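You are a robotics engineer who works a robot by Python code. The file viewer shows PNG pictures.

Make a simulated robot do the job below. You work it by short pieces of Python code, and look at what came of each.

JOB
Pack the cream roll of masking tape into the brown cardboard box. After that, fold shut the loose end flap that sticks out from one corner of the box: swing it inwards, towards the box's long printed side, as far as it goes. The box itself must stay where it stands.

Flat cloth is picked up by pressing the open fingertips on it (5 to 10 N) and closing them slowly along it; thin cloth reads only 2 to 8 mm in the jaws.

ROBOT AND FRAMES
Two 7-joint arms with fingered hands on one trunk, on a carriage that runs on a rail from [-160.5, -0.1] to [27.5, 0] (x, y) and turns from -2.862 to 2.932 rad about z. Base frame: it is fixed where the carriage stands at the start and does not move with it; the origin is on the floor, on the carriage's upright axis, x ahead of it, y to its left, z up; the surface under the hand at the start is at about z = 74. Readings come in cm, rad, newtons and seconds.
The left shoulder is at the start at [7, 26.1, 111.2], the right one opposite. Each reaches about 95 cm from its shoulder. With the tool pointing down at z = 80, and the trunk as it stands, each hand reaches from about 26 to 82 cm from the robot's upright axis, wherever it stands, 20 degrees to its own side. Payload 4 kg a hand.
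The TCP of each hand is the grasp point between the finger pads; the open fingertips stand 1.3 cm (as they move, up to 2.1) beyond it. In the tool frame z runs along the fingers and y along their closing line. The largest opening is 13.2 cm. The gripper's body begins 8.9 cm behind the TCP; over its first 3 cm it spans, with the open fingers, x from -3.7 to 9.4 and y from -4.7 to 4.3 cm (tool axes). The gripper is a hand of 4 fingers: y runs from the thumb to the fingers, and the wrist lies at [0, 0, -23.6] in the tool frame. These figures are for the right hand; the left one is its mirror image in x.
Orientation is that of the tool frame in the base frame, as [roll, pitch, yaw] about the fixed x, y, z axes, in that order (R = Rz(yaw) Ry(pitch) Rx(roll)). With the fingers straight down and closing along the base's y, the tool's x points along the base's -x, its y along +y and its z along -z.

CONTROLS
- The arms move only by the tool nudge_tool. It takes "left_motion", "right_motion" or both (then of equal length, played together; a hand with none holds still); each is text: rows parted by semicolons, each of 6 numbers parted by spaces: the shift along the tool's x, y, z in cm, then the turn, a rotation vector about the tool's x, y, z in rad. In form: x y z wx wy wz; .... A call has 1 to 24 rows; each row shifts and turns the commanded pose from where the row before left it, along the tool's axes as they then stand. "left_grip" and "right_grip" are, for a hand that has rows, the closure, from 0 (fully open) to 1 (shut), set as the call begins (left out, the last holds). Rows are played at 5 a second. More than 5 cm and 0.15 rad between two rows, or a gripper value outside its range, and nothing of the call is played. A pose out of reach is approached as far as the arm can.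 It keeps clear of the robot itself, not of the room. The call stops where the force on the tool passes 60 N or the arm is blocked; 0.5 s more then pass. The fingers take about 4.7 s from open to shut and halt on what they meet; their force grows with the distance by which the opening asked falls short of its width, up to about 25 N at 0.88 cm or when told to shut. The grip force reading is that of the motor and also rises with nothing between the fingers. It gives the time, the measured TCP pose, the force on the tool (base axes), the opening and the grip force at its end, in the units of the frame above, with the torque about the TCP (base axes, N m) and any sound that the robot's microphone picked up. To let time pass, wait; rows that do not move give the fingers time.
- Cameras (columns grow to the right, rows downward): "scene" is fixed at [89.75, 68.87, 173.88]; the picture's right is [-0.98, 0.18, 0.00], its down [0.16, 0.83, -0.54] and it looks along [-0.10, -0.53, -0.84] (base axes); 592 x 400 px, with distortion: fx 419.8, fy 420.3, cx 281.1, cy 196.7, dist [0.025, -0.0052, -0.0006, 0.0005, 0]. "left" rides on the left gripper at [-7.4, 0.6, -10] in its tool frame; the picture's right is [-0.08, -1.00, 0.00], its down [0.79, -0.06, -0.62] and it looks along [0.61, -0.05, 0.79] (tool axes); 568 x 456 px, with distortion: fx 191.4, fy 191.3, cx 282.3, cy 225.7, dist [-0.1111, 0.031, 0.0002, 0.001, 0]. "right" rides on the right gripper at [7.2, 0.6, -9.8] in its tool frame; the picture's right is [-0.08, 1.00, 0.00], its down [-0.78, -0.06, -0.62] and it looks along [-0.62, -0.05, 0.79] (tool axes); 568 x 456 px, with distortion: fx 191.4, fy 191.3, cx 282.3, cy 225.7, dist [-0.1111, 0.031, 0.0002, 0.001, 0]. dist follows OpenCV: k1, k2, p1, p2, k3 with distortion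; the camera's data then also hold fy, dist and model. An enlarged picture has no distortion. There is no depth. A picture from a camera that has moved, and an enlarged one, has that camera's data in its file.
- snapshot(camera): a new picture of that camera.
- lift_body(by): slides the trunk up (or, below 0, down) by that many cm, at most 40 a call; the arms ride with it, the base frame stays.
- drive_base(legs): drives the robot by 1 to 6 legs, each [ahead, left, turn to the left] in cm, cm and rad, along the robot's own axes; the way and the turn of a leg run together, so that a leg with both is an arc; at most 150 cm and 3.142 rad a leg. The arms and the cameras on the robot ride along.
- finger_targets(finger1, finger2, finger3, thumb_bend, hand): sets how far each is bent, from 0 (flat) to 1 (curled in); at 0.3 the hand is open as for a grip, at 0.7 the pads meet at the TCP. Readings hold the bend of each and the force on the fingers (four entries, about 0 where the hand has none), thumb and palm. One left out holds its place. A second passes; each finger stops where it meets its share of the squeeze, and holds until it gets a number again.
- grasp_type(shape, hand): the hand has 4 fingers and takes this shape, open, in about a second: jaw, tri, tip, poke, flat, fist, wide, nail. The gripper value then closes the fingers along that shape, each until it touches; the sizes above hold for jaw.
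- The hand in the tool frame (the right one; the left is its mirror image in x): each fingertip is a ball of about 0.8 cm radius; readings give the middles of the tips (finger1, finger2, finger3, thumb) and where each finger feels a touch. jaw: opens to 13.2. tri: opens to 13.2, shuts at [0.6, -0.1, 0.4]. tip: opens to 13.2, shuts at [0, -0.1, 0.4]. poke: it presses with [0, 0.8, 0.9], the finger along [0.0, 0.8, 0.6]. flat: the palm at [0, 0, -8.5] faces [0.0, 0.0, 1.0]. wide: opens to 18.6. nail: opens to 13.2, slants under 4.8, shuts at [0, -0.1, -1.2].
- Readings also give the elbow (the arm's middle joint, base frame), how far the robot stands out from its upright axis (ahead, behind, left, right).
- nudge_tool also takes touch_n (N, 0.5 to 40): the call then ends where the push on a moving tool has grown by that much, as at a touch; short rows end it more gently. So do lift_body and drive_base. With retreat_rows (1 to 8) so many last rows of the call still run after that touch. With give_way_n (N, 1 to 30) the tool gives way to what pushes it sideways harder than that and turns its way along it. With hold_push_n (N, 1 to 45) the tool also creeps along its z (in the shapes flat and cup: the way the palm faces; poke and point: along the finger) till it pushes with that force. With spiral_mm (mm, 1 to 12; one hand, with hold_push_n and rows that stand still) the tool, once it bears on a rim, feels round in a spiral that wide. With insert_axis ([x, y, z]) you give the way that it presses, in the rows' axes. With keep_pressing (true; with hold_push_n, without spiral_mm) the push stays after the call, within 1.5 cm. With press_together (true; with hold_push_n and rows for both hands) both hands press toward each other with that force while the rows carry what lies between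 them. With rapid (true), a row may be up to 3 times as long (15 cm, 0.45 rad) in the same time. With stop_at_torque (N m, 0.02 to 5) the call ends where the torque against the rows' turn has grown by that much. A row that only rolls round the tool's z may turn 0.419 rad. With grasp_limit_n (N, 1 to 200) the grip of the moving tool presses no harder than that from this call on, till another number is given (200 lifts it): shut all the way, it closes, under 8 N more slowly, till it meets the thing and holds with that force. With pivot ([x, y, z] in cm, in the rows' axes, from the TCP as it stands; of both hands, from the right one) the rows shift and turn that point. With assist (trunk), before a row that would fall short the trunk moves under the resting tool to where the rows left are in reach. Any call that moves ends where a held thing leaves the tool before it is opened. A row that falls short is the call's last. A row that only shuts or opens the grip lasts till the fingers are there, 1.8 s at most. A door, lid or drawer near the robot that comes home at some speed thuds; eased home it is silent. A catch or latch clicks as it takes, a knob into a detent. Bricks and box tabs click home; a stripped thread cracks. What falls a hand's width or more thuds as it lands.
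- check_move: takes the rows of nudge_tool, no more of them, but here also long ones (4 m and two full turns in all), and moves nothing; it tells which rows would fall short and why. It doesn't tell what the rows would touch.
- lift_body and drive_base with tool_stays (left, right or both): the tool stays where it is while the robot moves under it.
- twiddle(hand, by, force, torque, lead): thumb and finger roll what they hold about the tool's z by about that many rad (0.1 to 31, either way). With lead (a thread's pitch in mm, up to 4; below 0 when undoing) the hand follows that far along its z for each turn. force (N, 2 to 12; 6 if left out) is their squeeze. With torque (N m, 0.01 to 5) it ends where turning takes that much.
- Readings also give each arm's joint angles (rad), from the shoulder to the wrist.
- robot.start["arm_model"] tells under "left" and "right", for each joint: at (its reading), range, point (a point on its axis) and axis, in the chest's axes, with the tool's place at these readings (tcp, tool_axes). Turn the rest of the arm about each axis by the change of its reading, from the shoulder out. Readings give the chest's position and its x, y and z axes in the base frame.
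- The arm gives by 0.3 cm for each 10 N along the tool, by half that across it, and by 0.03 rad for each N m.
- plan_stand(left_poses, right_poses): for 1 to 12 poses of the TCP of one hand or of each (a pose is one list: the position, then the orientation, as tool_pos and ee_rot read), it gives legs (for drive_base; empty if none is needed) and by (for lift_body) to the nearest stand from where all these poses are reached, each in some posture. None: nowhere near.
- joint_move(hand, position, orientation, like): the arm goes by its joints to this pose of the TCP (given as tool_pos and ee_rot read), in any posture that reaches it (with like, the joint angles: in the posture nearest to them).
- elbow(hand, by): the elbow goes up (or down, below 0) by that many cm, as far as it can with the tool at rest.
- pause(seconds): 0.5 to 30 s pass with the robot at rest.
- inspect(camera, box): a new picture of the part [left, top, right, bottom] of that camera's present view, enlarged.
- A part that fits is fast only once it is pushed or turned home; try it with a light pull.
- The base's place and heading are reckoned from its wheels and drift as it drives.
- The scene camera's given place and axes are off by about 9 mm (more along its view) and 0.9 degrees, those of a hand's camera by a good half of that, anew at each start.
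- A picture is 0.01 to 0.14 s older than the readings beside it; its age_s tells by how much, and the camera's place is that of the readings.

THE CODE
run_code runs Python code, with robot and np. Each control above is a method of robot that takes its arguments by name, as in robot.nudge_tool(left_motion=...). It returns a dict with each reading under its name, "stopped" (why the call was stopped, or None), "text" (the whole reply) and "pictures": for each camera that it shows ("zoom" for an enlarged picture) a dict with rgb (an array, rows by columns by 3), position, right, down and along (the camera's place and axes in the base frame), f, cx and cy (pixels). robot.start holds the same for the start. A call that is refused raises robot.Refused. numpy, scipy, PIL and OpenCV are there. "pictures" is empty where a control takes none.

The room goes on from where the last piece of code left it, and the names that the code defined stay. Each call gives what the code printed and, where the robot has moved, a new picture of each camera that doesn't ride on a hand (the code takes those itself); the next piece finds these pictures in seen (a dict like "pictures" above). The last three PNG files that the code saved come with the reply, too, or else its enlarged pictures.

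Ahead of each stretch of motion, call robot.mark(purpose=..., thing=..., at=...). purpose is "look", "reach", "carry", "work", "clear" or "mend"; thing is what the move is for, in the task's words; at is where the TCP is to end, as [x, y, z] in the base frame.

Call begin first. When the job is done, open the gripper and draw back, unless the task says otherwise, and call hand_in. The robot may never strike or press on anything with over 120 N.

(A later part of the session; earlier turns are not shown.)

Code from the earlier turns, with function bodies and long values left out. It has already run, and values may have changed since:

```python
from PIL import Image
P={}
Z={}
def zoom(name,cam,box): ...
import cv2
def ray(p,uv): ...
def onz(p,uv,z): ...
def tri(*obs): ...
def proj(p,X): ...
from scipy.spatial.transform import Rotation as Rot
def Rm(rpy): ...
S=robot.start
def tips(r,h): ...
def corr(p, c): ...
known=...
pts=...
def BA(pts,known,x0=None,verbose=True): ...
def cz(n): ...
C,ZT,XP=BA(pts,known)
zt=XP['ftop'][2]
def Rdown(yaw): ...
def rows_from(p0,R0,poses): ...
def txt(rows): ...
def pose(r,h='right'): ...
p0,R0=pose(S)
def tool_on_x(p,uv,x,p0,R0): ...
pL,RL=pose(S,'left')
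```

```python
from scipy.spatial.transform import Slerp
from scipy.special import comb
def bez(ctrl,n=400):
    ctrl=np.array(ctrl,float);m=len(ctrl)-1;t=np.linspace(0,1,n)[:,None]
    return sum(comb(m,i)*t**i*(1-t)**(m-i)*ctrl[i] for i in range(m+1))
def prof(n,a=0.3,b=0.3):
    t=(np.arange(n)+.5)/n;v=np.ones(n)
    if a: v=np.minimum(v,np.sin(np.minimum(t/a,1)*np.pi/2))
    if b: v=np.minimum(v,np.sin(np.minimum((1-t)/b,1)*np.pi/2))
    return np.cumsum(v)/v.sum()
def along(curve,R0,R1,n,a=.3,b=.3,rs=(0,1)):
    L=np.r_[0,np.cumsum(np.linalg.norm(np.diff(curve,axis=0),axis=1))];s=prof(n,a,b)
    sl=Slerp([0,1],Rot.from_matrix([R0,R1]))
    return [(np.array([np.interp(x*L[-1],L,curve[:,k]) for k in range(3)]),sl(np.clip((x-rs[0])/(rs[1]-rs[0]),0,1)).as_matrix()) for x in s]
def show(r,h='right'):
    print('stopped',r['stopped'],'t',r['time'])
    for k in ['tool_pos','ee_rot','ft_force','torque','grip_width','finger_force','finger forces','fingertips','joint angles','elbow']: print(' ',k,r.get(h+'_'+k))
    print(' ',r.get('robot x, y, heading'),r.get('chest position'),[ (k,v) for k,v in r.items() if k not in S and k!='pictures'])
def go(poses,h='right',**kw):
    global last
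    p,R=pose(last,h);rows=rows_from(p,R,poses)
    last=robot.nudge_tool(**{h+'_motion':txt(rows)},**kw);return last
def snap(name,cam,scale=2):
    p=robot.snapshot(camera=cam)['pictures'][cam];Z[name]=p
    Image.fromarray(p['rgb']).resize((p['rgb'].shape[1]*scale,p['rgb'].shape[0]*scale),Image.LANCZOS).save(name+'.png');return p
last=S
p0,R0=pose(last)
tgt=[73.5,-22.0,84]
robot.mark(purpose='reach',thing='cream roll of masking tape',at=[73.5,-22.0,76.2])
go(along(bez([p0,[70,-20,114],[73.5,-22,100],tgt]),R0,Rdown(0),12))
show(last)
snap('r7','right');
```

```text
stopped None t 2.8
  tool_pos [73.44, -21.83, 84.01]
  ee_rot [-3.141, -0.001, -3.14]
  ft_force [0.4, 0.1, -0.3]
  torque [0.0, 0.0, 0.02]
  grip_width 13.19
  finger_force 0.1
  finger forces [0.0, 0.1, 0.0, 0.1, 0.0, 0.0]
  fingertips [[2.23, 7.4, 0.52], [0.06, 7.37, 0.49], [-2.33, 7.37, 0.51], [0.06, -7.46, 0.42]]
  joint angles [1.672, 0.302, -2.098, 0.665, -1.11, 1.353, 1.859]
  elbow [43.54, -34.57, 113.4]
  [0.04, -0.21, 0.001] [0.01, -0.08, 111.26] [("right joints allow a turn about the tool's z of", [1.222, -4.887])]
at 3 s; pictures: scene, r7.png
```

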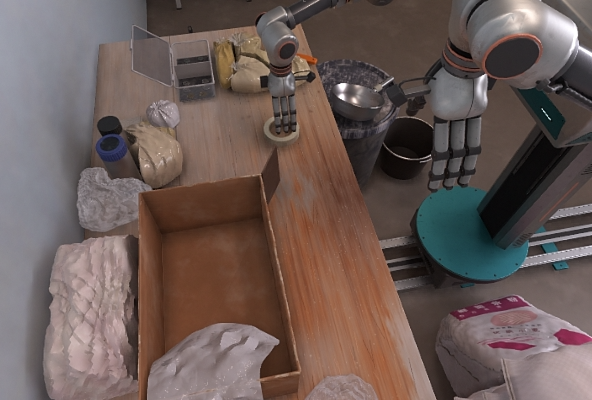

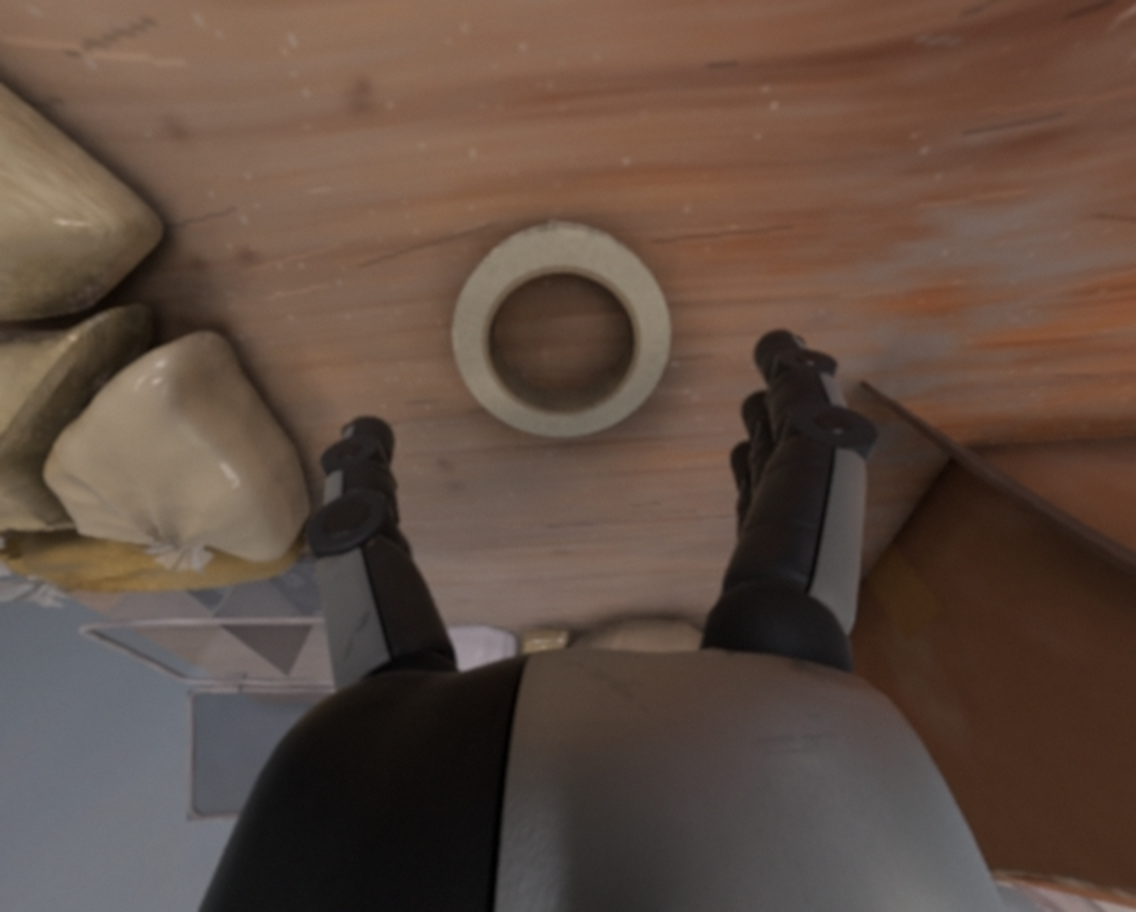

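```python
zoom('r8','right',[160,30,400,230]);
zoom('s9','scene',[250,100,320,150]);
zoom('r9','right',[410,170,568,310]);
print(proj(cz('s9'),tips(last,'right')))
def circ(X):
    X=np.array(X)[:,:2];A=np.c_[2*X,np.ones(len(X))];s=np.linalg.lstsq(A,(X**2).sum(1),rcond=None)[0];return s[:2].round(2),np.sqrt(s[2]+s[0]**2+s[1]**2).round(2)
for z in (76.4,76.7,77):
  for p in (Z['r7'],cz('r7')):
    print(z,circ([onz(p,(np.array(uv)-.5)/2,z) for uv in [(452,332),(671,330),(558,221),(562,437)]]))
print(onz(cz('r7'),(180,47),74.07),onz(cz('r7'),(431,191),74.7))
```

```text
r8 (453, 568, 3) {'position': array([ 66.34, -21.26,  93.65]), 'right': array([ 0.0781,  0.9969, -0.001 ]), 'down': array([ 0.7848, -0.0609,  0.6167]), 'along': array([ 0.6147, -0.0489, -0.7872]), 'f': 389.9, 'cx': 290.3, 'cy': 443.9, 'age_s': 0.048}
s9 (399, 592, 3) {'position': array([ 89.75,  68.87, 173.88]), 'right': array([-0.9829,  0.1842,  0.    ]), 'down': array([ 0.1551,  0.8279, -0.539 ]), 'along': array([-0.0993, -0.5297, -0.8423]), 'f': 3363.3, 'cx': 264.7, 'cy': 772.3, 'age_s': 0.025}
r9 (453, 568, 3) {'position': array([ 66.34, -21.26,  93.65]), 'right': array([ 0.0781,  0.9969, -0.001 ]), 'down': array([ 0.7848, -0.0609,  0.6167]), 'along': array([ 0.6147, -0.0489, -0.7872]), 'f': 559.7, 'cx': -362.9, 'cy': 180.1, 'age_s': 0.048}
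[[370.3062924  234.17488745]
 [311.92397349 241.98497291]
 [247.58506874 252.27548581]
 [236.51557934 -38.24164117]]
76.4 (array([ 73.44, -22.01]), np.float64(5.25))
76.4 (array([ 73.32, -21.88]), np.float64(5.48))
76.7 (array([ 73.32, -22.  ]), np.float64(5.16))
76.7 (array([ 73.2 , -21.87]), np.float64(5.38))
77 (array([ 73.19, -21.99]), np.float64(5.07))
77 (array([ 73.07, -21.86]), np.float64(5.29))
[ 62.45291021 -29.31765851  74.07      ] [77.39806488 -3.91477757 74.7       ]
at 3 s; pictures: r8.png, s9.png, r9.png
```

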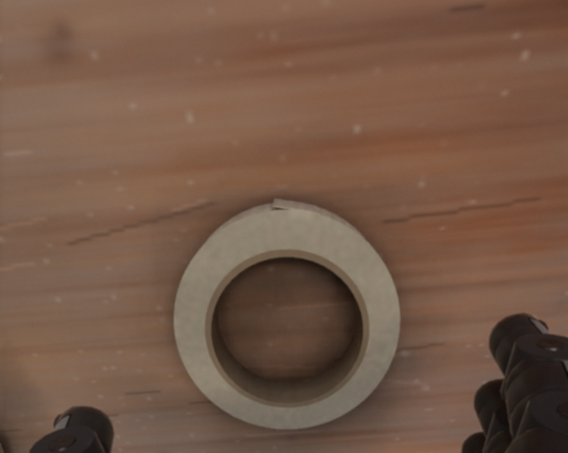

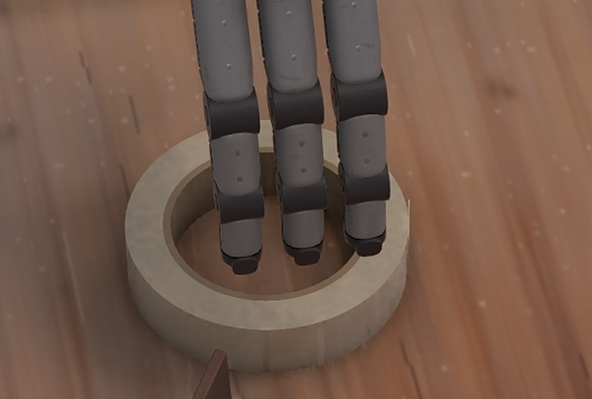

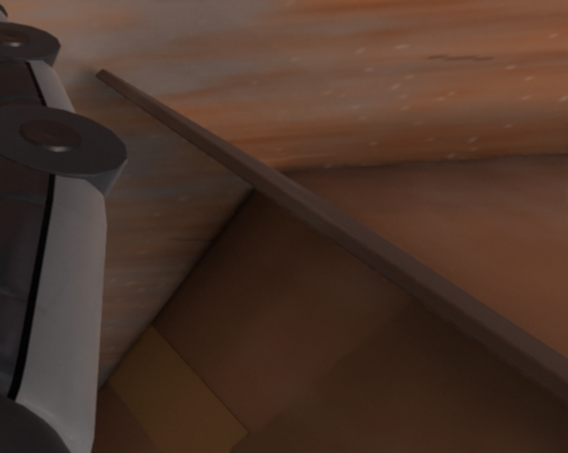

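```python
t2=tips(last,'right')
known+= [('s9',(363,236),t2[0],4),('s9',(303,244),t2[1],4),('s9',(240,253),t2[2],4),('r8',(518,342),t2[0],4),('r8',(84,434),t2[3],4)]
pts['k3'][0].append(('r8',(60,41)));pts['fbot'][0].append(('r9',(103,71)))
pts['crack']=([('r1',(408,87)),('r4',(374,76)),('r9',(428,57))],True)
pts['crack'][0].pop(0)
C,ZT,XP=BA(pts,known)
for z in (76.3,76.6):
    print(z,circ([onz(cz('r8'),uv,z) for uv in [(174,318),(400,318),(287,207),(287,429)]]),circ([onz(cz('s9'),uv,z) for uv in [(125,225),(410,222),(268,329),(165,152)]]),circ([onz(cz('r1'),uv,z) for uv in [(59,161),(170,161),(114,104),(114,217)]]))
```

```text
[[-4.210e-01 -1.247e+00 -3.520e-01  1.900e-02 -4.000e-03  7.000e-03]
 [ 3.450e-01  2.670e-01  5.600e-02 -1.000e-02 -1.000e-03  7.000e-03]
 [-1.300e-01  3.060e-01 -1.637e+00  2.000e-03  7.000e-03  5.000e-03]] 73.85802035168783 15.36032029140232
tcorner [ 54.98 -79.78  73.85] [('s5', [-0.2, -0.3]), ('r3', [0.3, -0.4])]
brush [ 55.59 -53.74  75.31] [('s5', [-0.0, -0.0]), ('r3', [0.0, -0.0])]
k1 [ 59.18 -70.53  73.86] [('s5', [-0.1, -0.2]), ('r3', [0.2, -0.3])]
k3 [ 61.94 -29.71  73.89] [('s1', [0.3, 1.9]), ('r1', [0.7, -0.8]), ('l1', [0.0, -1.3]), ('r8', [-0.8, 0.1])]
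tape [ 73.35 -21.96  76.71] [('s1', [-0.2, 0.2]), ('r1', [-0.2, 2.4]), ('l1', [-0.3, 1.2])]
ftop [78.66 -1.27 93.58] [('s1', [1.2, 0.8]), ('r1', [-0.3, -0.2]), ('l1', [0.3, -0.3])]
fbot [77.37 -3.33 74.9 ] [('s1', [-1.0, 0.6]), ('r1', [-0.7, -0.3]), ('l1', [0.1, 0.7]), ('r9', [0.2, 0.2])]
bNL [84.26 52.96 93.96] [('s2', [-0.5, -0.1]), ('r2', [0.2, -0.4])]
crack [78.45 10.97 73.83] [('r4', [-0.2, -0.1]), ('r9', [0.2, 0.3])]
76.3 (array([ 73.44, -21.94]), np.float64(5.65)) (array([ 73.27, -22.35]), np.float64(5.61)) (array([ 73.52, -21.96]), np.float64(5.6))
76.6 (array([ 73.31, -21.93]), np.float64(5.56)) (array([ 73.32, -22.07]), np.float64(5.6)) (array([ 73.43, -21.94]), np.float64(5.58))
at 3 s; pictures: none, as the robot has not moved
```

```python
p0,R0=pose(last)
tgt=[73.35,-21.9,76.15]
robot.mark(purpose='reach',thing='cream roll of masking tape',at=tgt)
go(along(bez([p0,tgt]),R0,R0,5,a=.3,b=.6))
show(last)
if np.linalg.norm(last['right_ft_force'])<4 and last['stopped'] is None:
    last=robot.nudge_tool(right_motion='0 0 0 0 0 0',right_grip=1.0,grasp_limit_n=14)
    show(last);print(last['text'])
snap('r10','right');zoom('s10','scene',[250,100,320,150]);
```

```text
stopped None t 4.2
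  tool_pos [73.52, -21.9, 76.17]
  ee_rot [-3.141, -0.001, -3.14]
  ft_force [0.5, 1.2, 0.2]
  torque [0.0, -0.04, 0.0]
  grip_width 13.19
  finger_force 0.0
  finger forces [0.0, 0.0, 0.0, 0.0, 0.0, 0.0]
  fingertips [[2.23, 7.4, 0.52], [0.06, 7.37, 0.49], [-2.33, 7.37, 0.51], [0.06, -7.46, 0.42]]
  joint angles [1.541, 0.271, -2.1, 0.586, -1.126, 1.26, 1.824]
  elbow [43.78, -33.65, 108.79]
  [0.04, -0.21, 0.001] [-0.0, -0.07, 111.26] [("right joints allow a turn about the tool's z of", [1.222, -4.712])]
stopped None t 6.5
  tool_pos [73.52, -21.89, 76.19]
  ee_rot [3.14, -0.001, -3.14]
  ft_force [0.8, 1.1, 0.1]
  torque [0.04, -0.01, 0.0]
  grip_width 9.95
  finger_force 13.7
  finger forces [5.6, 4.5, 5.7, 0.0, 15.4, 0.0]
  fingertips [[2.31, 5.37, 0.44], [0.06, 5.99, 0.58], [-2.26, 5.42, 0.52], [0.08, -6.42, 0.28]]
  joint angles [1.543, 0.271, -2.098, 0.588, -1.126, 1.26, 1.824]
  elbow [43.44, -33.59, 108.97]
  [0.04, -0.21, 0.001] [-0.0, -0.07, 111.26] [('left_mean force', [-0.05, -0.17, 0.04]), ('right_mean force', [-0.04, 0.08, -0.02]), ('right_touch', [[2.18, 4.91, 0.51], [-0.04, 5.42, 0.46], [-2.2, 4.84, 0.45], [-0.11, -5.77, 0.0]]), ("right joints allow a turn about the tool's z of", [1.222, -4.712])]
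time: 6.5
left_tool_pos: [59.75, 30.24, 124.83]
left_ee_rot: [3.141, 0.001, 3.141]
left_ft_force: [0.0, -0.9, -0.8]
left_mean force: [-0.05, -0.17, 0.04]
left_torque: [0.01, 0.01, 0.03]
left_grip_width: 13.18
left_finger_force: 0.1
left_shape: jaw
left_bend: [0.3, 0.3, 0.3, 0.3]
left_finger forces: [0.1, 0.0, 0.0, 0.0, 0.1, 0.0]
left_fingertips: [[-2.29, 7.39, 0.53], [-0.07, 7.36, 0.56], [2.33, 7.4, 0.49], [0.09, -7.58, 0.37]]
left_joint angles: [2.311, 0.527, -1.946, 0.836, -1.11, 2.007, -1.279]
left_elbow: [32.72, 42.18, 133.22]
right_tool_pos: [73.52, -21.89, 76.19]
right_ee_rot: [3.14, -0.001, -3.14]
right_ft_force: [0.8, 1.1, 0.1]
right_mean force: [-0.04, 0.08, -0.02]
right_torque: [0.04, -0.01, 0.0]
right_grip_width: 9.95
right_finger_force: 13.7
right_shape: jaw
right_bend: [0.42, 0.38, 0.42, 0.39]
right_finger forces: [5.6, 4.5, 5.7, 0.0, 15.4, 0.0]
right_fingertips: [[2.31, 5.37, 0.44], [0.06, 5.99, 0.58], [-2.26, 5.42, 0.52], [0.08, -6.42, 0.28]]
right_touch: [[2.18, 4.91, 0.51], [-0.04, 5.42, 0.46], [-2.2, 4.84, 0.45], [-0.11, -5.77, 0.0]]
right_joint angles: [1.543, 0.271, -2.098, 0.588, -1.126, 1.26, 1.824]
right_elbow: [43.44, -33.59, 108.97]
right joints allow a turn about the tool's z of: [1.222, -4.712]
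trunk travel left (down, up): [-58.9, 35.1]
robot x, y, heading: [0.04, -0.21, 0.001]
stands out: [79.7, 181.5, 49.7, 41.2]
chest position: [-0.0, -0.07, 111.26]
chest axes: [[1.0, 0.0, 0.0], [0.0, 1.0, 0.0], [0.0, 0.0, 1.0]]
s10 (399, 592, 3) {'position': array([ 89.75,  68.87, 173.88]), 'right': array([-0.9829,  0.1842,  0.    ]), 'down': array([ 0.1551,  0.8279, -0.539 ]), 'along': array([-0.0993, -0.5297, -0.8423]), 'f': 3363.3, 'cx': 264.7, 'cy': 772.3, 'age_s': 0.022}
at 6 s; pictures: scene, r10.png, s10.png
```

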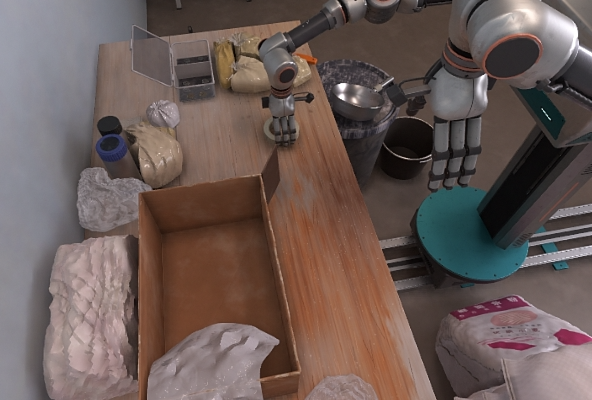

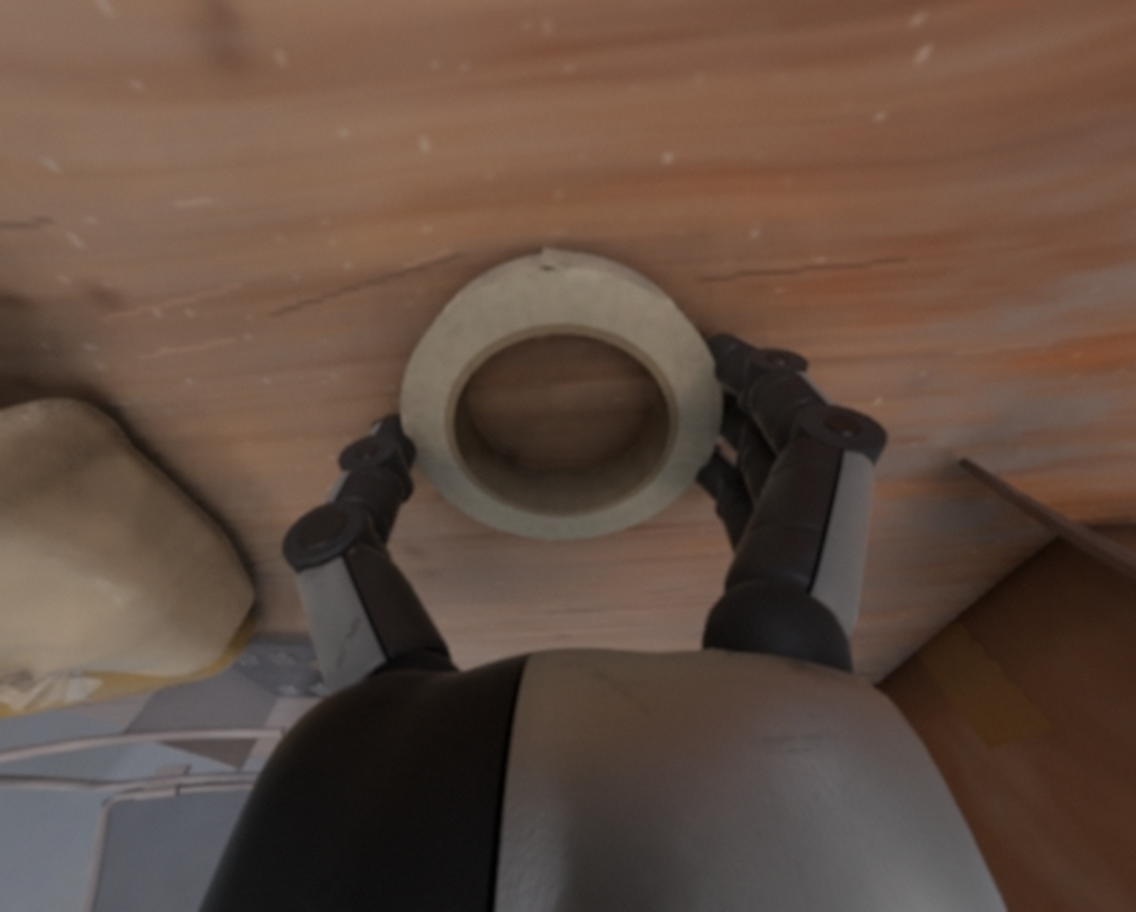

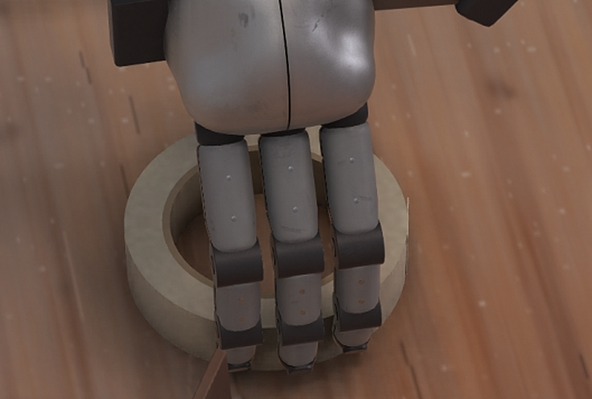

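```python
p0,R0=pose(last)
tgt=[71.2,-22,100.5]
robot.mark(purpose='carry',thing='cream roll of masking tape',at=tgt)
go(along(bez([p0,p0+[0,0,10],tgt]),R0,R0,9,a=.4,b=.3))
show(last)
snap('r11','right',1);
```

```text
stopped None t 8.8
  tool_pos [71.09, -22.0, 100.39]
  ee_rot [-3.141, -0.001, -3.14]
  ft_force [0.2, -0.1, -1.2]
  torque [-0.02, 0.02, 0.0]
  grip_width 9.83
  finger_force 14.1
  finger forces [5.4, 4.4, 5.4, 0.1, 15.1, 0.0]
  fingertips [[2.35, 5.35, 0.59], [0.07, 5.94, 0.52], [-2.26, 5.42, 0.52], [0.02, -6.48, 0.36]]
  joint angles [1.918, 0.358, -2.026, 0.77, -1.112, 1.585, 1.913]
  elbow [41.3, -36.59, 122.19]
  [0.04, -0.21, 0.001] [0.01, -0.09, 111.26] [('right_touch', [[2.22, 4.78, 0.45], [-0.02, 5.41, 0.54], [-2.22, 4.83, 0.45], [-0.08, -5.8, -0.1]]), ("right joints allow a turn about the tool's z of", [1.047, -4.887])]
at 9 s; pictures: scene, r11.png
```

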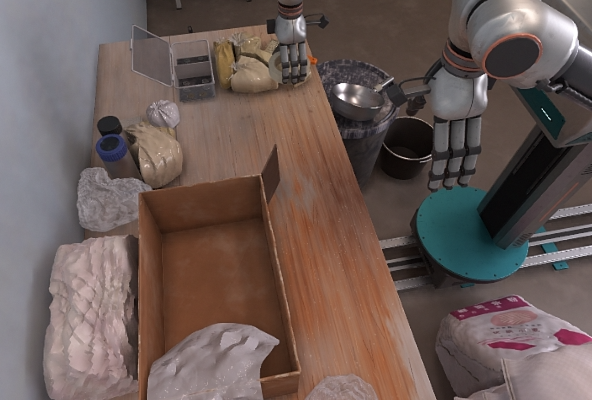

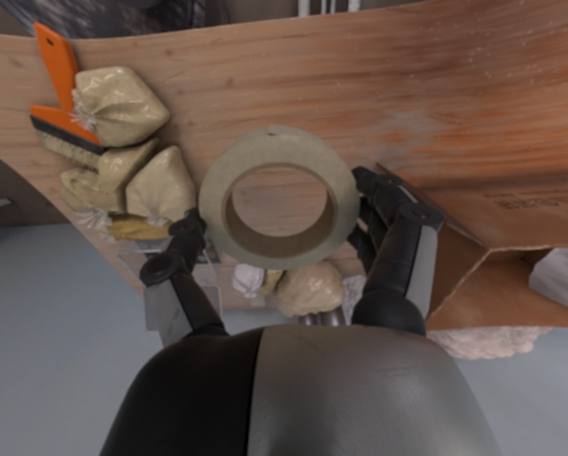

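```python
th=0.586;D=26.0
robot.mark(purpose='carry',thing='cream roll of masking tape',at=[97.4,21,100.4])
last=robot.drive_base(legs=[[float(D*(th/2)/np.tan(th/2)),float(-D*th/2),th]])
show(last);print(last['text'][:400]);print(last['left_tool_pos'],last['left_elbow'])
snap('r12','right',2);
```

```text
stopped None t 11.4
  tool_pos [97.32, 21.34, 100.48]
  ee_rot [3.14, -0.001, -2.552]
  ft_force [0.5, -0.1, -2.1]
  torque [0.01, 0.03, -0.02]
  grip_width 9.89
  finger_force 13.7
  finger forces [5.4, 4.4, 5.4, 0.0, 15.0, 0.0]
  fingertips [[2.29, 5.34, 0.44], [0.04, 6.13, 0.52], [-2.3, 5.51, 0.51], [0.03, -6.42, 0.39]]
  joint angles [1.916, 0.358, -2.026, 0.77, -1.112, 1.585, 1.911]
  elbow [80.54, -7.39, 122.1]
  [25.55, -0.17, 0.587] [25.85, -0.02, 111.3] [('right_touch', [[2.24, 4.88, 0.57], [-0.04, 5.55, 0.44], [-2.23, 4.88, 0.47], [-0.16, -5.71, -0.08]])]
time: 11.4
left_tool_pos: [58.67, 58.36, 124.78]
left_ee_rot: [-3.14, -0.002, -2.553]
left_ft_force: [-0.1, -1.5, 0.0]
left_torque: [0.02, 0.0, -0.01]
left_grip_width: 13.18
left_finger_force: 0.1
left_shape: jaw
left_bend: [0.3, 0.3, 0.3, 0.3]
left_finger forces: [0.0, 0.0, 0.0, 0.0, 0.0, 0.0]
left_fingertips: [[-2.29, 7.39, 0.53], [-0.07, 7.36, 0.56], [2.33, 7.4, 0.49], [0.09, -7.58, 0.37]]
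left
[58.67, 58.36, 124.78] [29.47, 53.17, 133.25]
at 11 s; pictures: scene, r12.png
```

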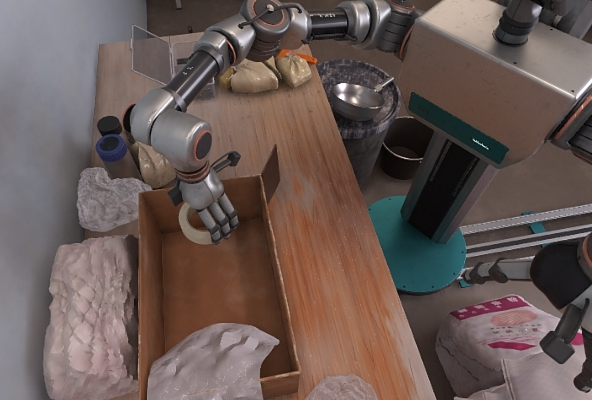

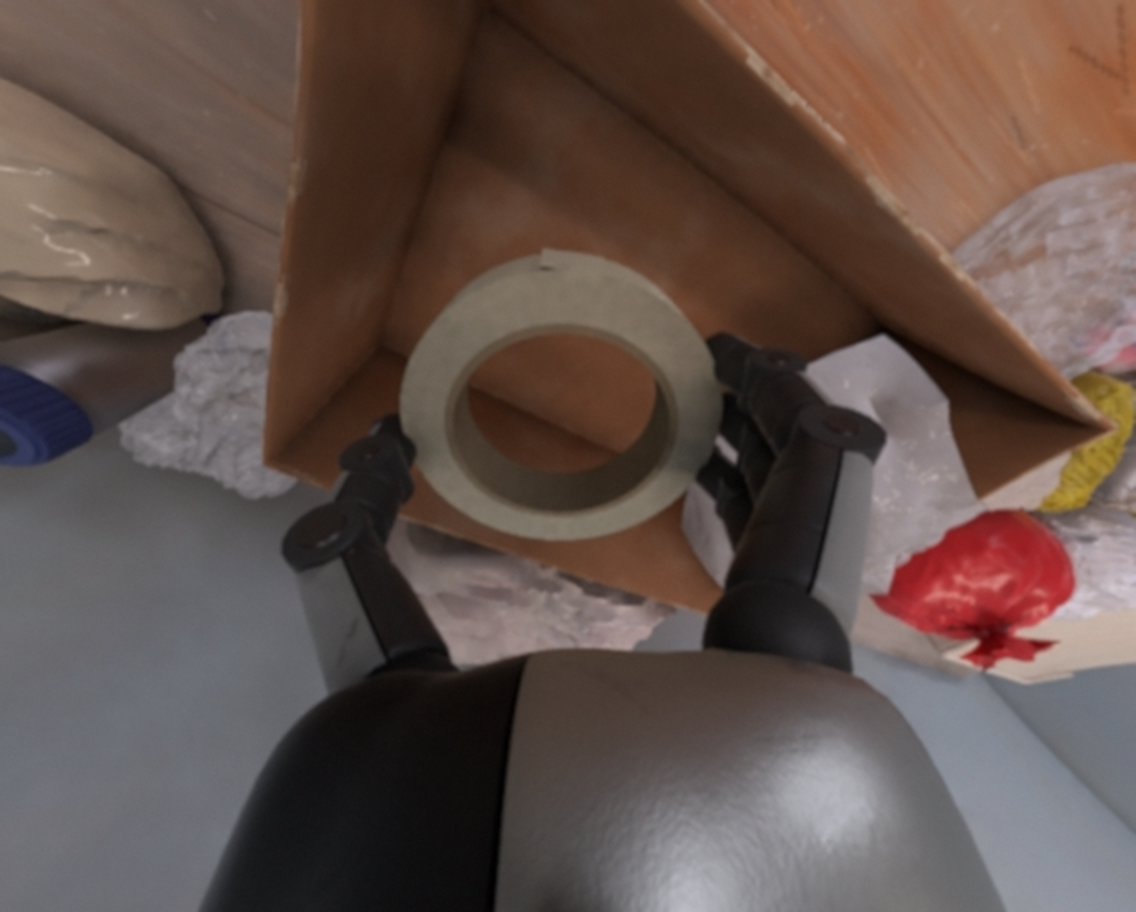

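```python
q=cz('r12')
print('NL',tri((cz('s2'),(419,357)),(q,(558,213))),'FR',tri((cz('s2'),(171,81)),(q,(131,232))))
print('bag tip',tri((cz('s6'),(484,180)),(q,(443,167))))
print('floor',tri((cz('s2'),(207,143)),(q,(191,173))),tri((cz('s2'),(361,119)),(q,(241,3))))
print([onz(q,uv,93.4).round(1) for uv in [(350,2),(440,93),(558,213),(149,2),(131,232)]])
print([onz(q,(341,255),z).round(1) for z in (80,86,92)])
zoom('s11','scene',[165,180,255,250]);print(proj(cz('s11'),tips(last,'right')))
p0,R0=pose(last)
print(robot.check_move(right_motion=txt(rows_from(p0,R0,[([98,21.3,76],R0)])))['text'])
```

```text
NL (array([84.2 , 52.97, 93.88]), [0.0, 0.0]) FR (array([112.67,   7.56,  94.01]), [0.1, 0.1])
bag tip (array([86.53, 44.51, 83.99]), [0.06, 0.06])
floor (array([111.55,   8.71,  76.36]), [0.04, 0.04]) (array([84.59,  7.77, 74.16]), [0.14, 0.14])
[array([84. , 18.9, 93.4]), array([84. , 28.9, 93.4]), array([84. , 53.9, 93.4]), array([90.6,  7.3, 93.4]), array([113.3,   7.3,  93.4])]
[array([112.8,  46.5,  80. ]), array([108.6,  40.9,  86. ]), array([104.3,  35.4,  92. ])]
s11 (399, 592, 3) {'position': array([ 89.75,  68.87, 173.88]), 'right': array([-0.9829,  0.1842,  0.    ]), 'down': array([ 0.1551,  0.8279, -0.539 ]), 'along': array([-0.0993, -0.5297, -0.8423]), 'f': 2395.4, 'cx': 701.1, 'cy': 95.1, 'age_s': 0.015}
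[[419.95694    273.76464108]
 [386.651654   328.00476102]
 [324.22279193 358.53045415]
 [167.69068334 115.75634237]]
every row is in reach
right fingertips at the last pose, as now bent (base frame): [[93.1, 24.4, 75.4], [94.6, 26.3, 75.4], [96.9, 27.1, 75.4], [101.6, 15.9, 75.5]]
at 11 s; pictures: scene, s11.png
```

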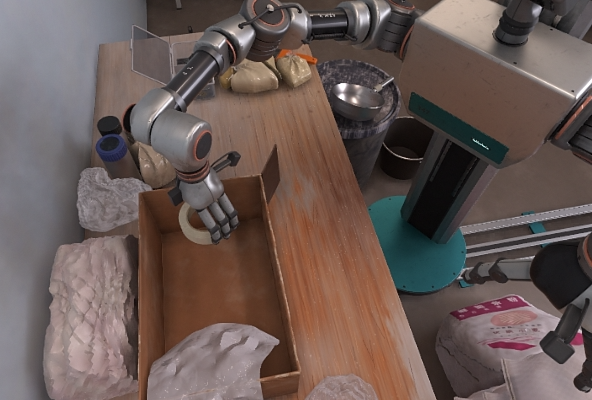

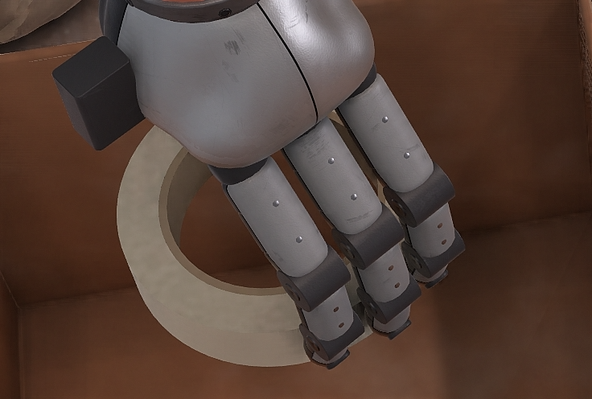

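```python
p0,R0=pose(last)
robot.mark(purpose='carry',thing='cream roll of masking tape',at=[97.8,21.3,76.7])
go(along(bez([p0,[97.8,21.3,95],[97.8,21.3,79.5]]),R0,R0,8,a=.3,b=.5))
show(last)
if last['stopped'] is None and np.linalg.norm(last['right_ft_force'])<4:
    last=robot.nudge_tool(right_motion='; '.join(['0 0 0.45 0 0 0']*4+['0 0 0.25 0 0 0']*7),touch_n=2.5)
    show(last)
snap('r13','right',1);zoom('s12','scene',[130,130,330,320]);
```

```text
stopped None t 13.3
  tool_pos [97.71, 21.25, 79.54]
  ee_rot [3.14, -0.001, -2.552]
  ft_force [-0.3, -0.4, -1.2]
  torque [0.0, -0.01, -0.03]
  grip_width 9.89
  finger_force 14.4
  finger forces [5.4, 4.3, 5.2, 0.0, 15.0, 0.1]
  fingertips [[2.29, 5.34, 0.44], [0.04, 6.13, 0.52], [-2.3, 5.51, 0.51], [0.03, -6.42, 0.39]]
  joint angles [1.614, 0.367, -2.049, 0.789, -1.204, 1.279, 1.929]
  elbow [82.06, -7.06, 111.59]
  [25.56, -0.17, 0.587] [25.89, 0.02, 111.3] [('right_touch', [[2.19, 4.93, 0.55], [0.04, 5.51, 0.5], [-2.21, 4.86, 0.49], [-0.18, -5.75, -0.09]]), ("right joints allow a turn about the tool's z of", [1.047, -4.887])]
stopped stopped in row 9 (right hand): the force on the tool changed by as much as was asked; the commanded pose now lies on the row's line, as far along as the tool got t 15.7
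  tool_pos [97.91, 21.27, 76.8]
  ee_rot [3.138, -0.001, -2.552]
  ft_force [-0.6, 0.2, 0.3]
  torque [0.04, 0.03, -0.04]
  grip_width 9.89
  finger_force 14.3
  finger forces [5.4, 4.3, 5.4, 0.0, 15.0, 0.1]
  fingertips [[2.29, 5.34, 0.44], [0.04, 6.13, 0.52], [-2.3, 5.51, 0.51], [0.03, -6.42, 0.39]]
  joint angles [1.571, 0.354, -2.049, 0.756, -1.21, 1.248, 1.913]
  elbow [81.95, -6.51, 109.68]
  [25.56, -0.17, 0.587] [25.88, 0.02, 111.3] [('right_touch', [[2.2, 4.92, 0.5], [-0.05, 5.54, 0.45], [-2.28, 4.92, 0.53], [-0.11, -5.75, -0.09]]), ("right joints allow a turn about the tool's z of", [1.047, -4.887]), ('stopped in row 9 (right hand)', "the force on the tool changed by as much as was asked; the commanded pose now lies on the row's line, as far along as the tool got")]
s12 (399, 592, 3) {'position': array([ 89.75,  68.87, 173.88]), 'right': array([-0.9829,  0.1842,  0.    ]), 'down': array([ 0.1551,  0.8279, -0.539 ]), 'along': array([-0.0993, -0.5297, -0.8423]), 'f': 883.6, 'cx': 403.1, 'cy': 140.0, 'age_s': 0.033}
at 16 s; pictures: scene, r13.png, s12.png
```

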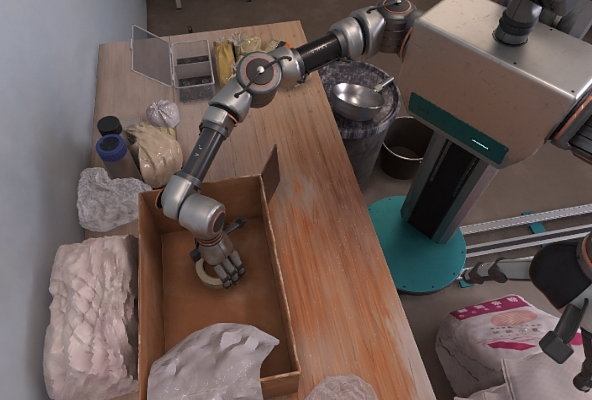

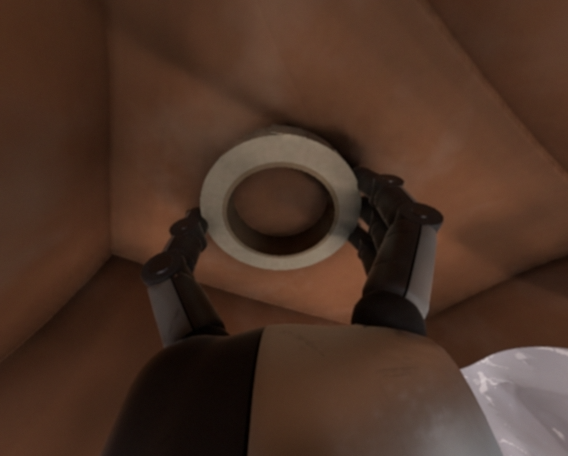

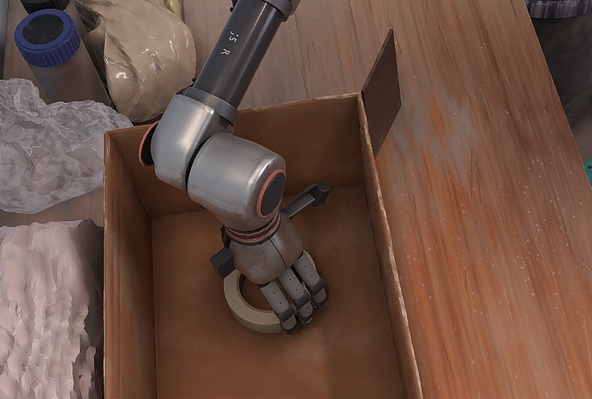

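```python
robot.mark(purpose='clear',thing='cream roll of masking tape',at=last['right_tool_pos'])
last=robot.nudge_tool(right_motion='0 0 0 0 0 0',right_grip=0.0)
show(last)
p0,R0=pose(last)
H=np.array([83.7,7.0]);RHO=8.0;ZP=91.0
Rp=Rdown(0.589)
def tcp_at(psi,R=None,rho=None):
    R=Rp if R is None else R;rho=RHO if rho is None else rho
    a=np.radians(psi);M=np.r_[H+rho*np.array([np.cos(a),np.sin(a)]),ZP]
    return M+7.0*R[:,1]
pe=tcp_at(265)
top=100.0
u=(pe-p0);u[2]=0;u/=np.linalg.norm(u)
a0=np.r_[p0[:2],top];a1=np.r_[pe[:2],top]
curve=np.vstack([bez([p0,a0-[0,0,11]]),bez([a0-[0,0,11],a0,a0+u*10]),bez([a0+u*10,a1-u*7]),bez([a1-u*7,a1,a1-[0,0,5]]),bez([a1-[0,0,5],pe])])
def wall_d(P,a,b,zt=93.8):
    a=np.array(a);b=np.array(b);t=np.clip((P[:,:2]-a)@(b-a)/((b-a)@(b-a)),0,1)
    return np.hypot(np.linalg.norm(P[:,:2]-a-t[:,None]*(b-a),axis=1),np.maximum(P[:,2]-zt,0)).min()
for nm,f in zip(['f1','f2','f3','th','th_up','cam'],last['right_fingertips']+[[0,-6.5,-2.5],[9.4,0.6,-8.9]]):
    Pp=curve+Rp@np.array(f)
    print(nm,[round(wall_d(Pp,*w),1) for w in [((84.3,7),(84.3,53)),((84,7.3),(113,7.3)),(H,(78.5,-1.7))]])
print(pe)
print(robot.check_move(right_motion=txt(rows_from(p0,R0,[(a0,Rp),(a1,Rp)]+[(tcp_at(s),Rp) for s in (265,230,200,170,140,120,100)])))['text'])
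snap('r14','right',1);
```

```text
stopped None t 17.0
  tool_pos [97.91, 21.26, 76.81]
  ee_rot [3.14, -0.001, -2.552]
  ft_force [1.2, -0.6, 0.3]
  torque [-0.01, -0.02, 0.04]
  grip_width 13.12
  finger_force 0.0
  finger forces [0.1, 0.1, 0.0, 0.1, 0.0, 0.0]
  fingertips [[2.33, 7.41, 0.52], [0.02, 7.37, 0.5], [-2.27, 7.39, 0.57], [-0.01, -7.58, 0.28]]
  joint angles [1.571, 0.354, -2.049, 0.756, -1.21, 1.25, 1.915]
  elbow [81.95, -6.51, 109.68]
  [25.56, -0.17, 0.587] [25.88, 0.02, 111.3] [('left_mean force', [0.06, 0.01, 0.01]), ('right_mean force', [-0.04, -0.08, -0.03]), ("right joints allow a turn about the tool's z of", [1.047, -4.887])]
f1 [np.float64(5.7), np.float64(10.7), np.float64(10.5)]
f2 [np.float64(5.7), np.float64(9.7), np.float64(9.5)]
f3 [np.float64(5.6), np.float64(8.7), np.float64(8.6)]
th [np.float64(8.2), np.float64(5.9), np.float64(4.0)]
th_up [np.float64(7.7), np.float64(8.0), np.float64(3.0)]
cam [np.float64(5.5), np.float64(9.2), np.float64(9.9)]
[79.11404543  4.85091879 91.        ]
every row is in reach
right fingertips at the last pose, as now bent (base frame): [[72.3, 25.5, 90.5], [74.2, 26.8, 90.5], [76.1, 28.1, 90.5], [82.5, 14.3, 90.7]]
at 17 s; pictures: scene, r14.png
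```

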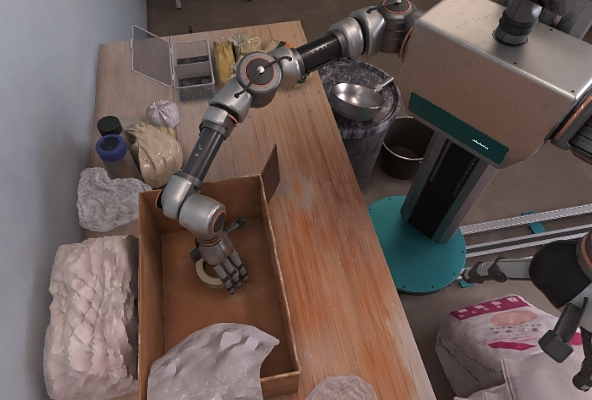

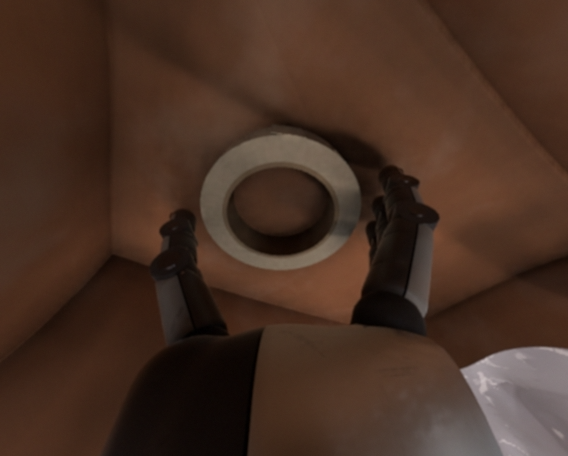

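```python
robot.mark(purpose='reach',thing='loose end flap of the box',at=pe.round(1).tolist())
go(along(curve,R0,Rp,18,a=.25,b=.35))
show(last)
snap('r15','right',2);zoom('s13','scene',[120,140,320,400]);
def boxshift(new,ref='s2'):
    out=[]
    A=cv2.cvtColor(Z[ref]['rgb'],cv2.COLOR_RGB2GRAY).astype(np.float32);B=cv2.cvtColor(Z[new]['rgb'],cv2.COLOR_RGB2GRAY).astype(np.float32)
    for (u,v) in [(174,86),(414,358)]:
        T=cv2.resize(A[v-10:v+10,u-10:u+10],None,fx=4,fy=4,interpolation=cv2.INTER_CUBIC);I=cv2.resize(B[v-25:v+25,u-25:u+25],None,fx=4,fy=4,interpolation=cv2.INTER_CUBIC)
        m=cv2.matchTemplate(I,T,cv2.TM_CCOEFF_NORMED);_,s,_,l=cv2.minMaxLoc(m);d=np.array(l)/4-15
        out.append(((onz(cz(ref),np.array([u,v])+d,93.6)-onz(cz(ref),(u,v),93.6))[:2].round(2).tolist(),round(s,2)))
    return out
print(boxshift('s13'))
```

```text
stopped None t 21.0
  tool_pos [78.95, 4.83, 90.97]
  ee_rot [3.14, -0.001, -2.552]
  ft_force [0.2, 0.6, -0.5]
  torque [-0.02, 0.01, 0.01]
  grip_width 13.03
  finger_force 0.1
  finger forces [0.1, 0.1, 0.1, 0.1, 0.0, 0.1]
  fingertips [[2.33, 7.41, 0.52], [0.02, 7.37, 0.5], [-2.27, 7.39, 0.57], [-0.03, -7.49, 0.36]]
  joint angles [2.016, 0.904, -2.054, 1.934, -1.36, 1.361, 2.512]
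  elbow [81.39, -27.84, 120.66]
  [25.56, -0.17, 0.587] [25.99, 0.08, 111.24] [("right joints allow a turn about the tool's z of", [0.524, -5.411])]
s13 (399, 592, 3) {'position': array([ 89.75,  68.87, 173.88]), 'right': array([-0.9829,  0.1842,  0.    ]), 'down': array([ 0.1551,  0.8279, -0.539 ]), 'along': array([-0.0993, -0.5297, -0.8423]), 'f': 647.3, 'cx': 389.7, 'cy': 87.2, 'age_s': 0.022}
[([0.0, 0.0], 0.99), ([0.0, 0.0], 1.0)]
at 21 s; pictures: scene, r15.png, s13.png
```

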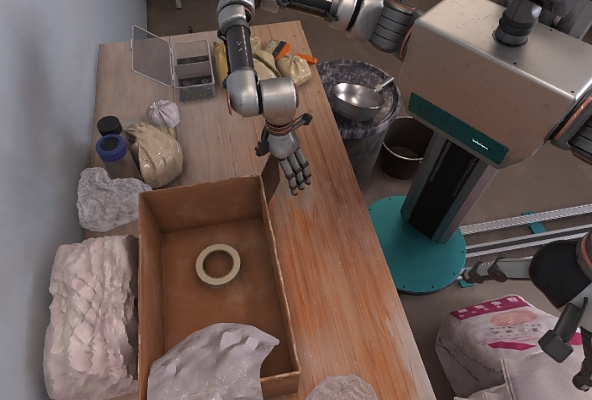

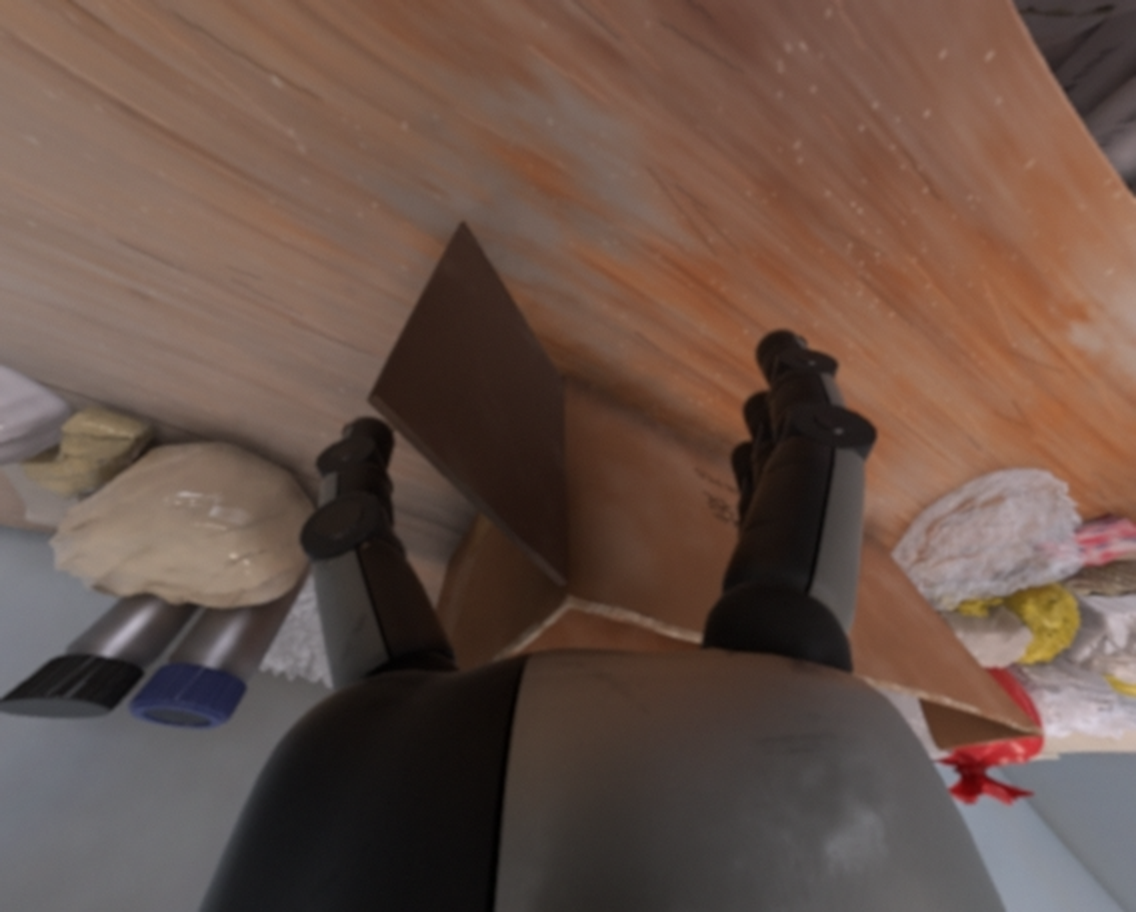

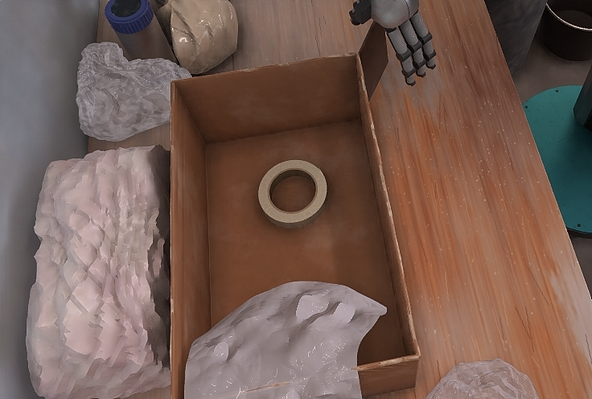

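```python
q=cz('r15')
print('tip top',tri((q,(186,199)),(cz('s3'),(325,47))),'hinge',tri((q,(281,292)),(cz('s3'),(252,204))),'tip bottom',onz(q,(231.5,111),74.8))
def sweep(a,b,step,**kw):
    n=int(np.ceil(abs(a-b)/step))
    return go([(tcp_at(s),Rp) for s in np.linspace(a,b,n+1)[1:]],**kw)
def psi_now():
    p,R=pose(last);M=p-7*R[:,1];return np.degrees(np.arctan2(M[1]-H[1],M[0]-H[0]))%360
robot.mark(purpose='work',thing='loose end flap of the box',at=tcp_at(220).round(1).tolist())
sweep(265,220,3.5,touch_n=3.0)
show(last);print(psi_now())
snap('r16','right',2);zoom('s14','scene',[120,140,320,400]);print(boxshift('s14'))
```

```text
tip top (array([78.72, -1.28, 93.67]), [0.07, 0.07]) hinge (array([83.66,  7.19, 93.66]), [0.03, 0.03]) tip bottom [77.52119992 -3.36382073 74.8       ]
stopped None t 24.0
  tool_pos [73.74, 7.51, 90.95]
  ee_rot [3.14, -0.001, -2.552]
  ft_force [0.2, -0.6, 0.8]
  torque [0.0, -0.02, 0.0]
  grip_width 13.03
  finger_force 0.0
  finger forces [0.0, 0.0, 0.0, 0.0, 0.0, 0.2]
  fingertips [[2.33, 7.41, 0.52], [0.02, 7.37, 0.5], [-2.27, 7.39, 0.57], [-0.03, -7.49, 0.36]]
  joint angles [2.016, 0.794, -2.04, 2.014, -1.347, 1.318, 2.691]
  elbow [81.42, -23.9, 121.96]
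  [25.56, -0.17, 0.587] [25.92, -0.18, 111.26] [("right joints allow a turn about the tool's z of", [0.349, -5.76])]
221.17947955338985
s14 (399, 592, 3) {'position': array([ 89.75,  68.87, 173.88]), 'right': array([-0.9829,  0.1842,  0.    ]), 'down': array([ 0.1551,  0.8279, -0.539 ]), 'along': array([-0.0993, -0.5297, -0.8423]), 'f': 647.3, 'cx': 389.7, 'cy': 87.2, 'age_s': 0.026}
[([0.0, 0.0], 0.99), ([0.0, 0.0], 1.0)]
at 24 s; pictures: scene, r16.png, s14.png
```

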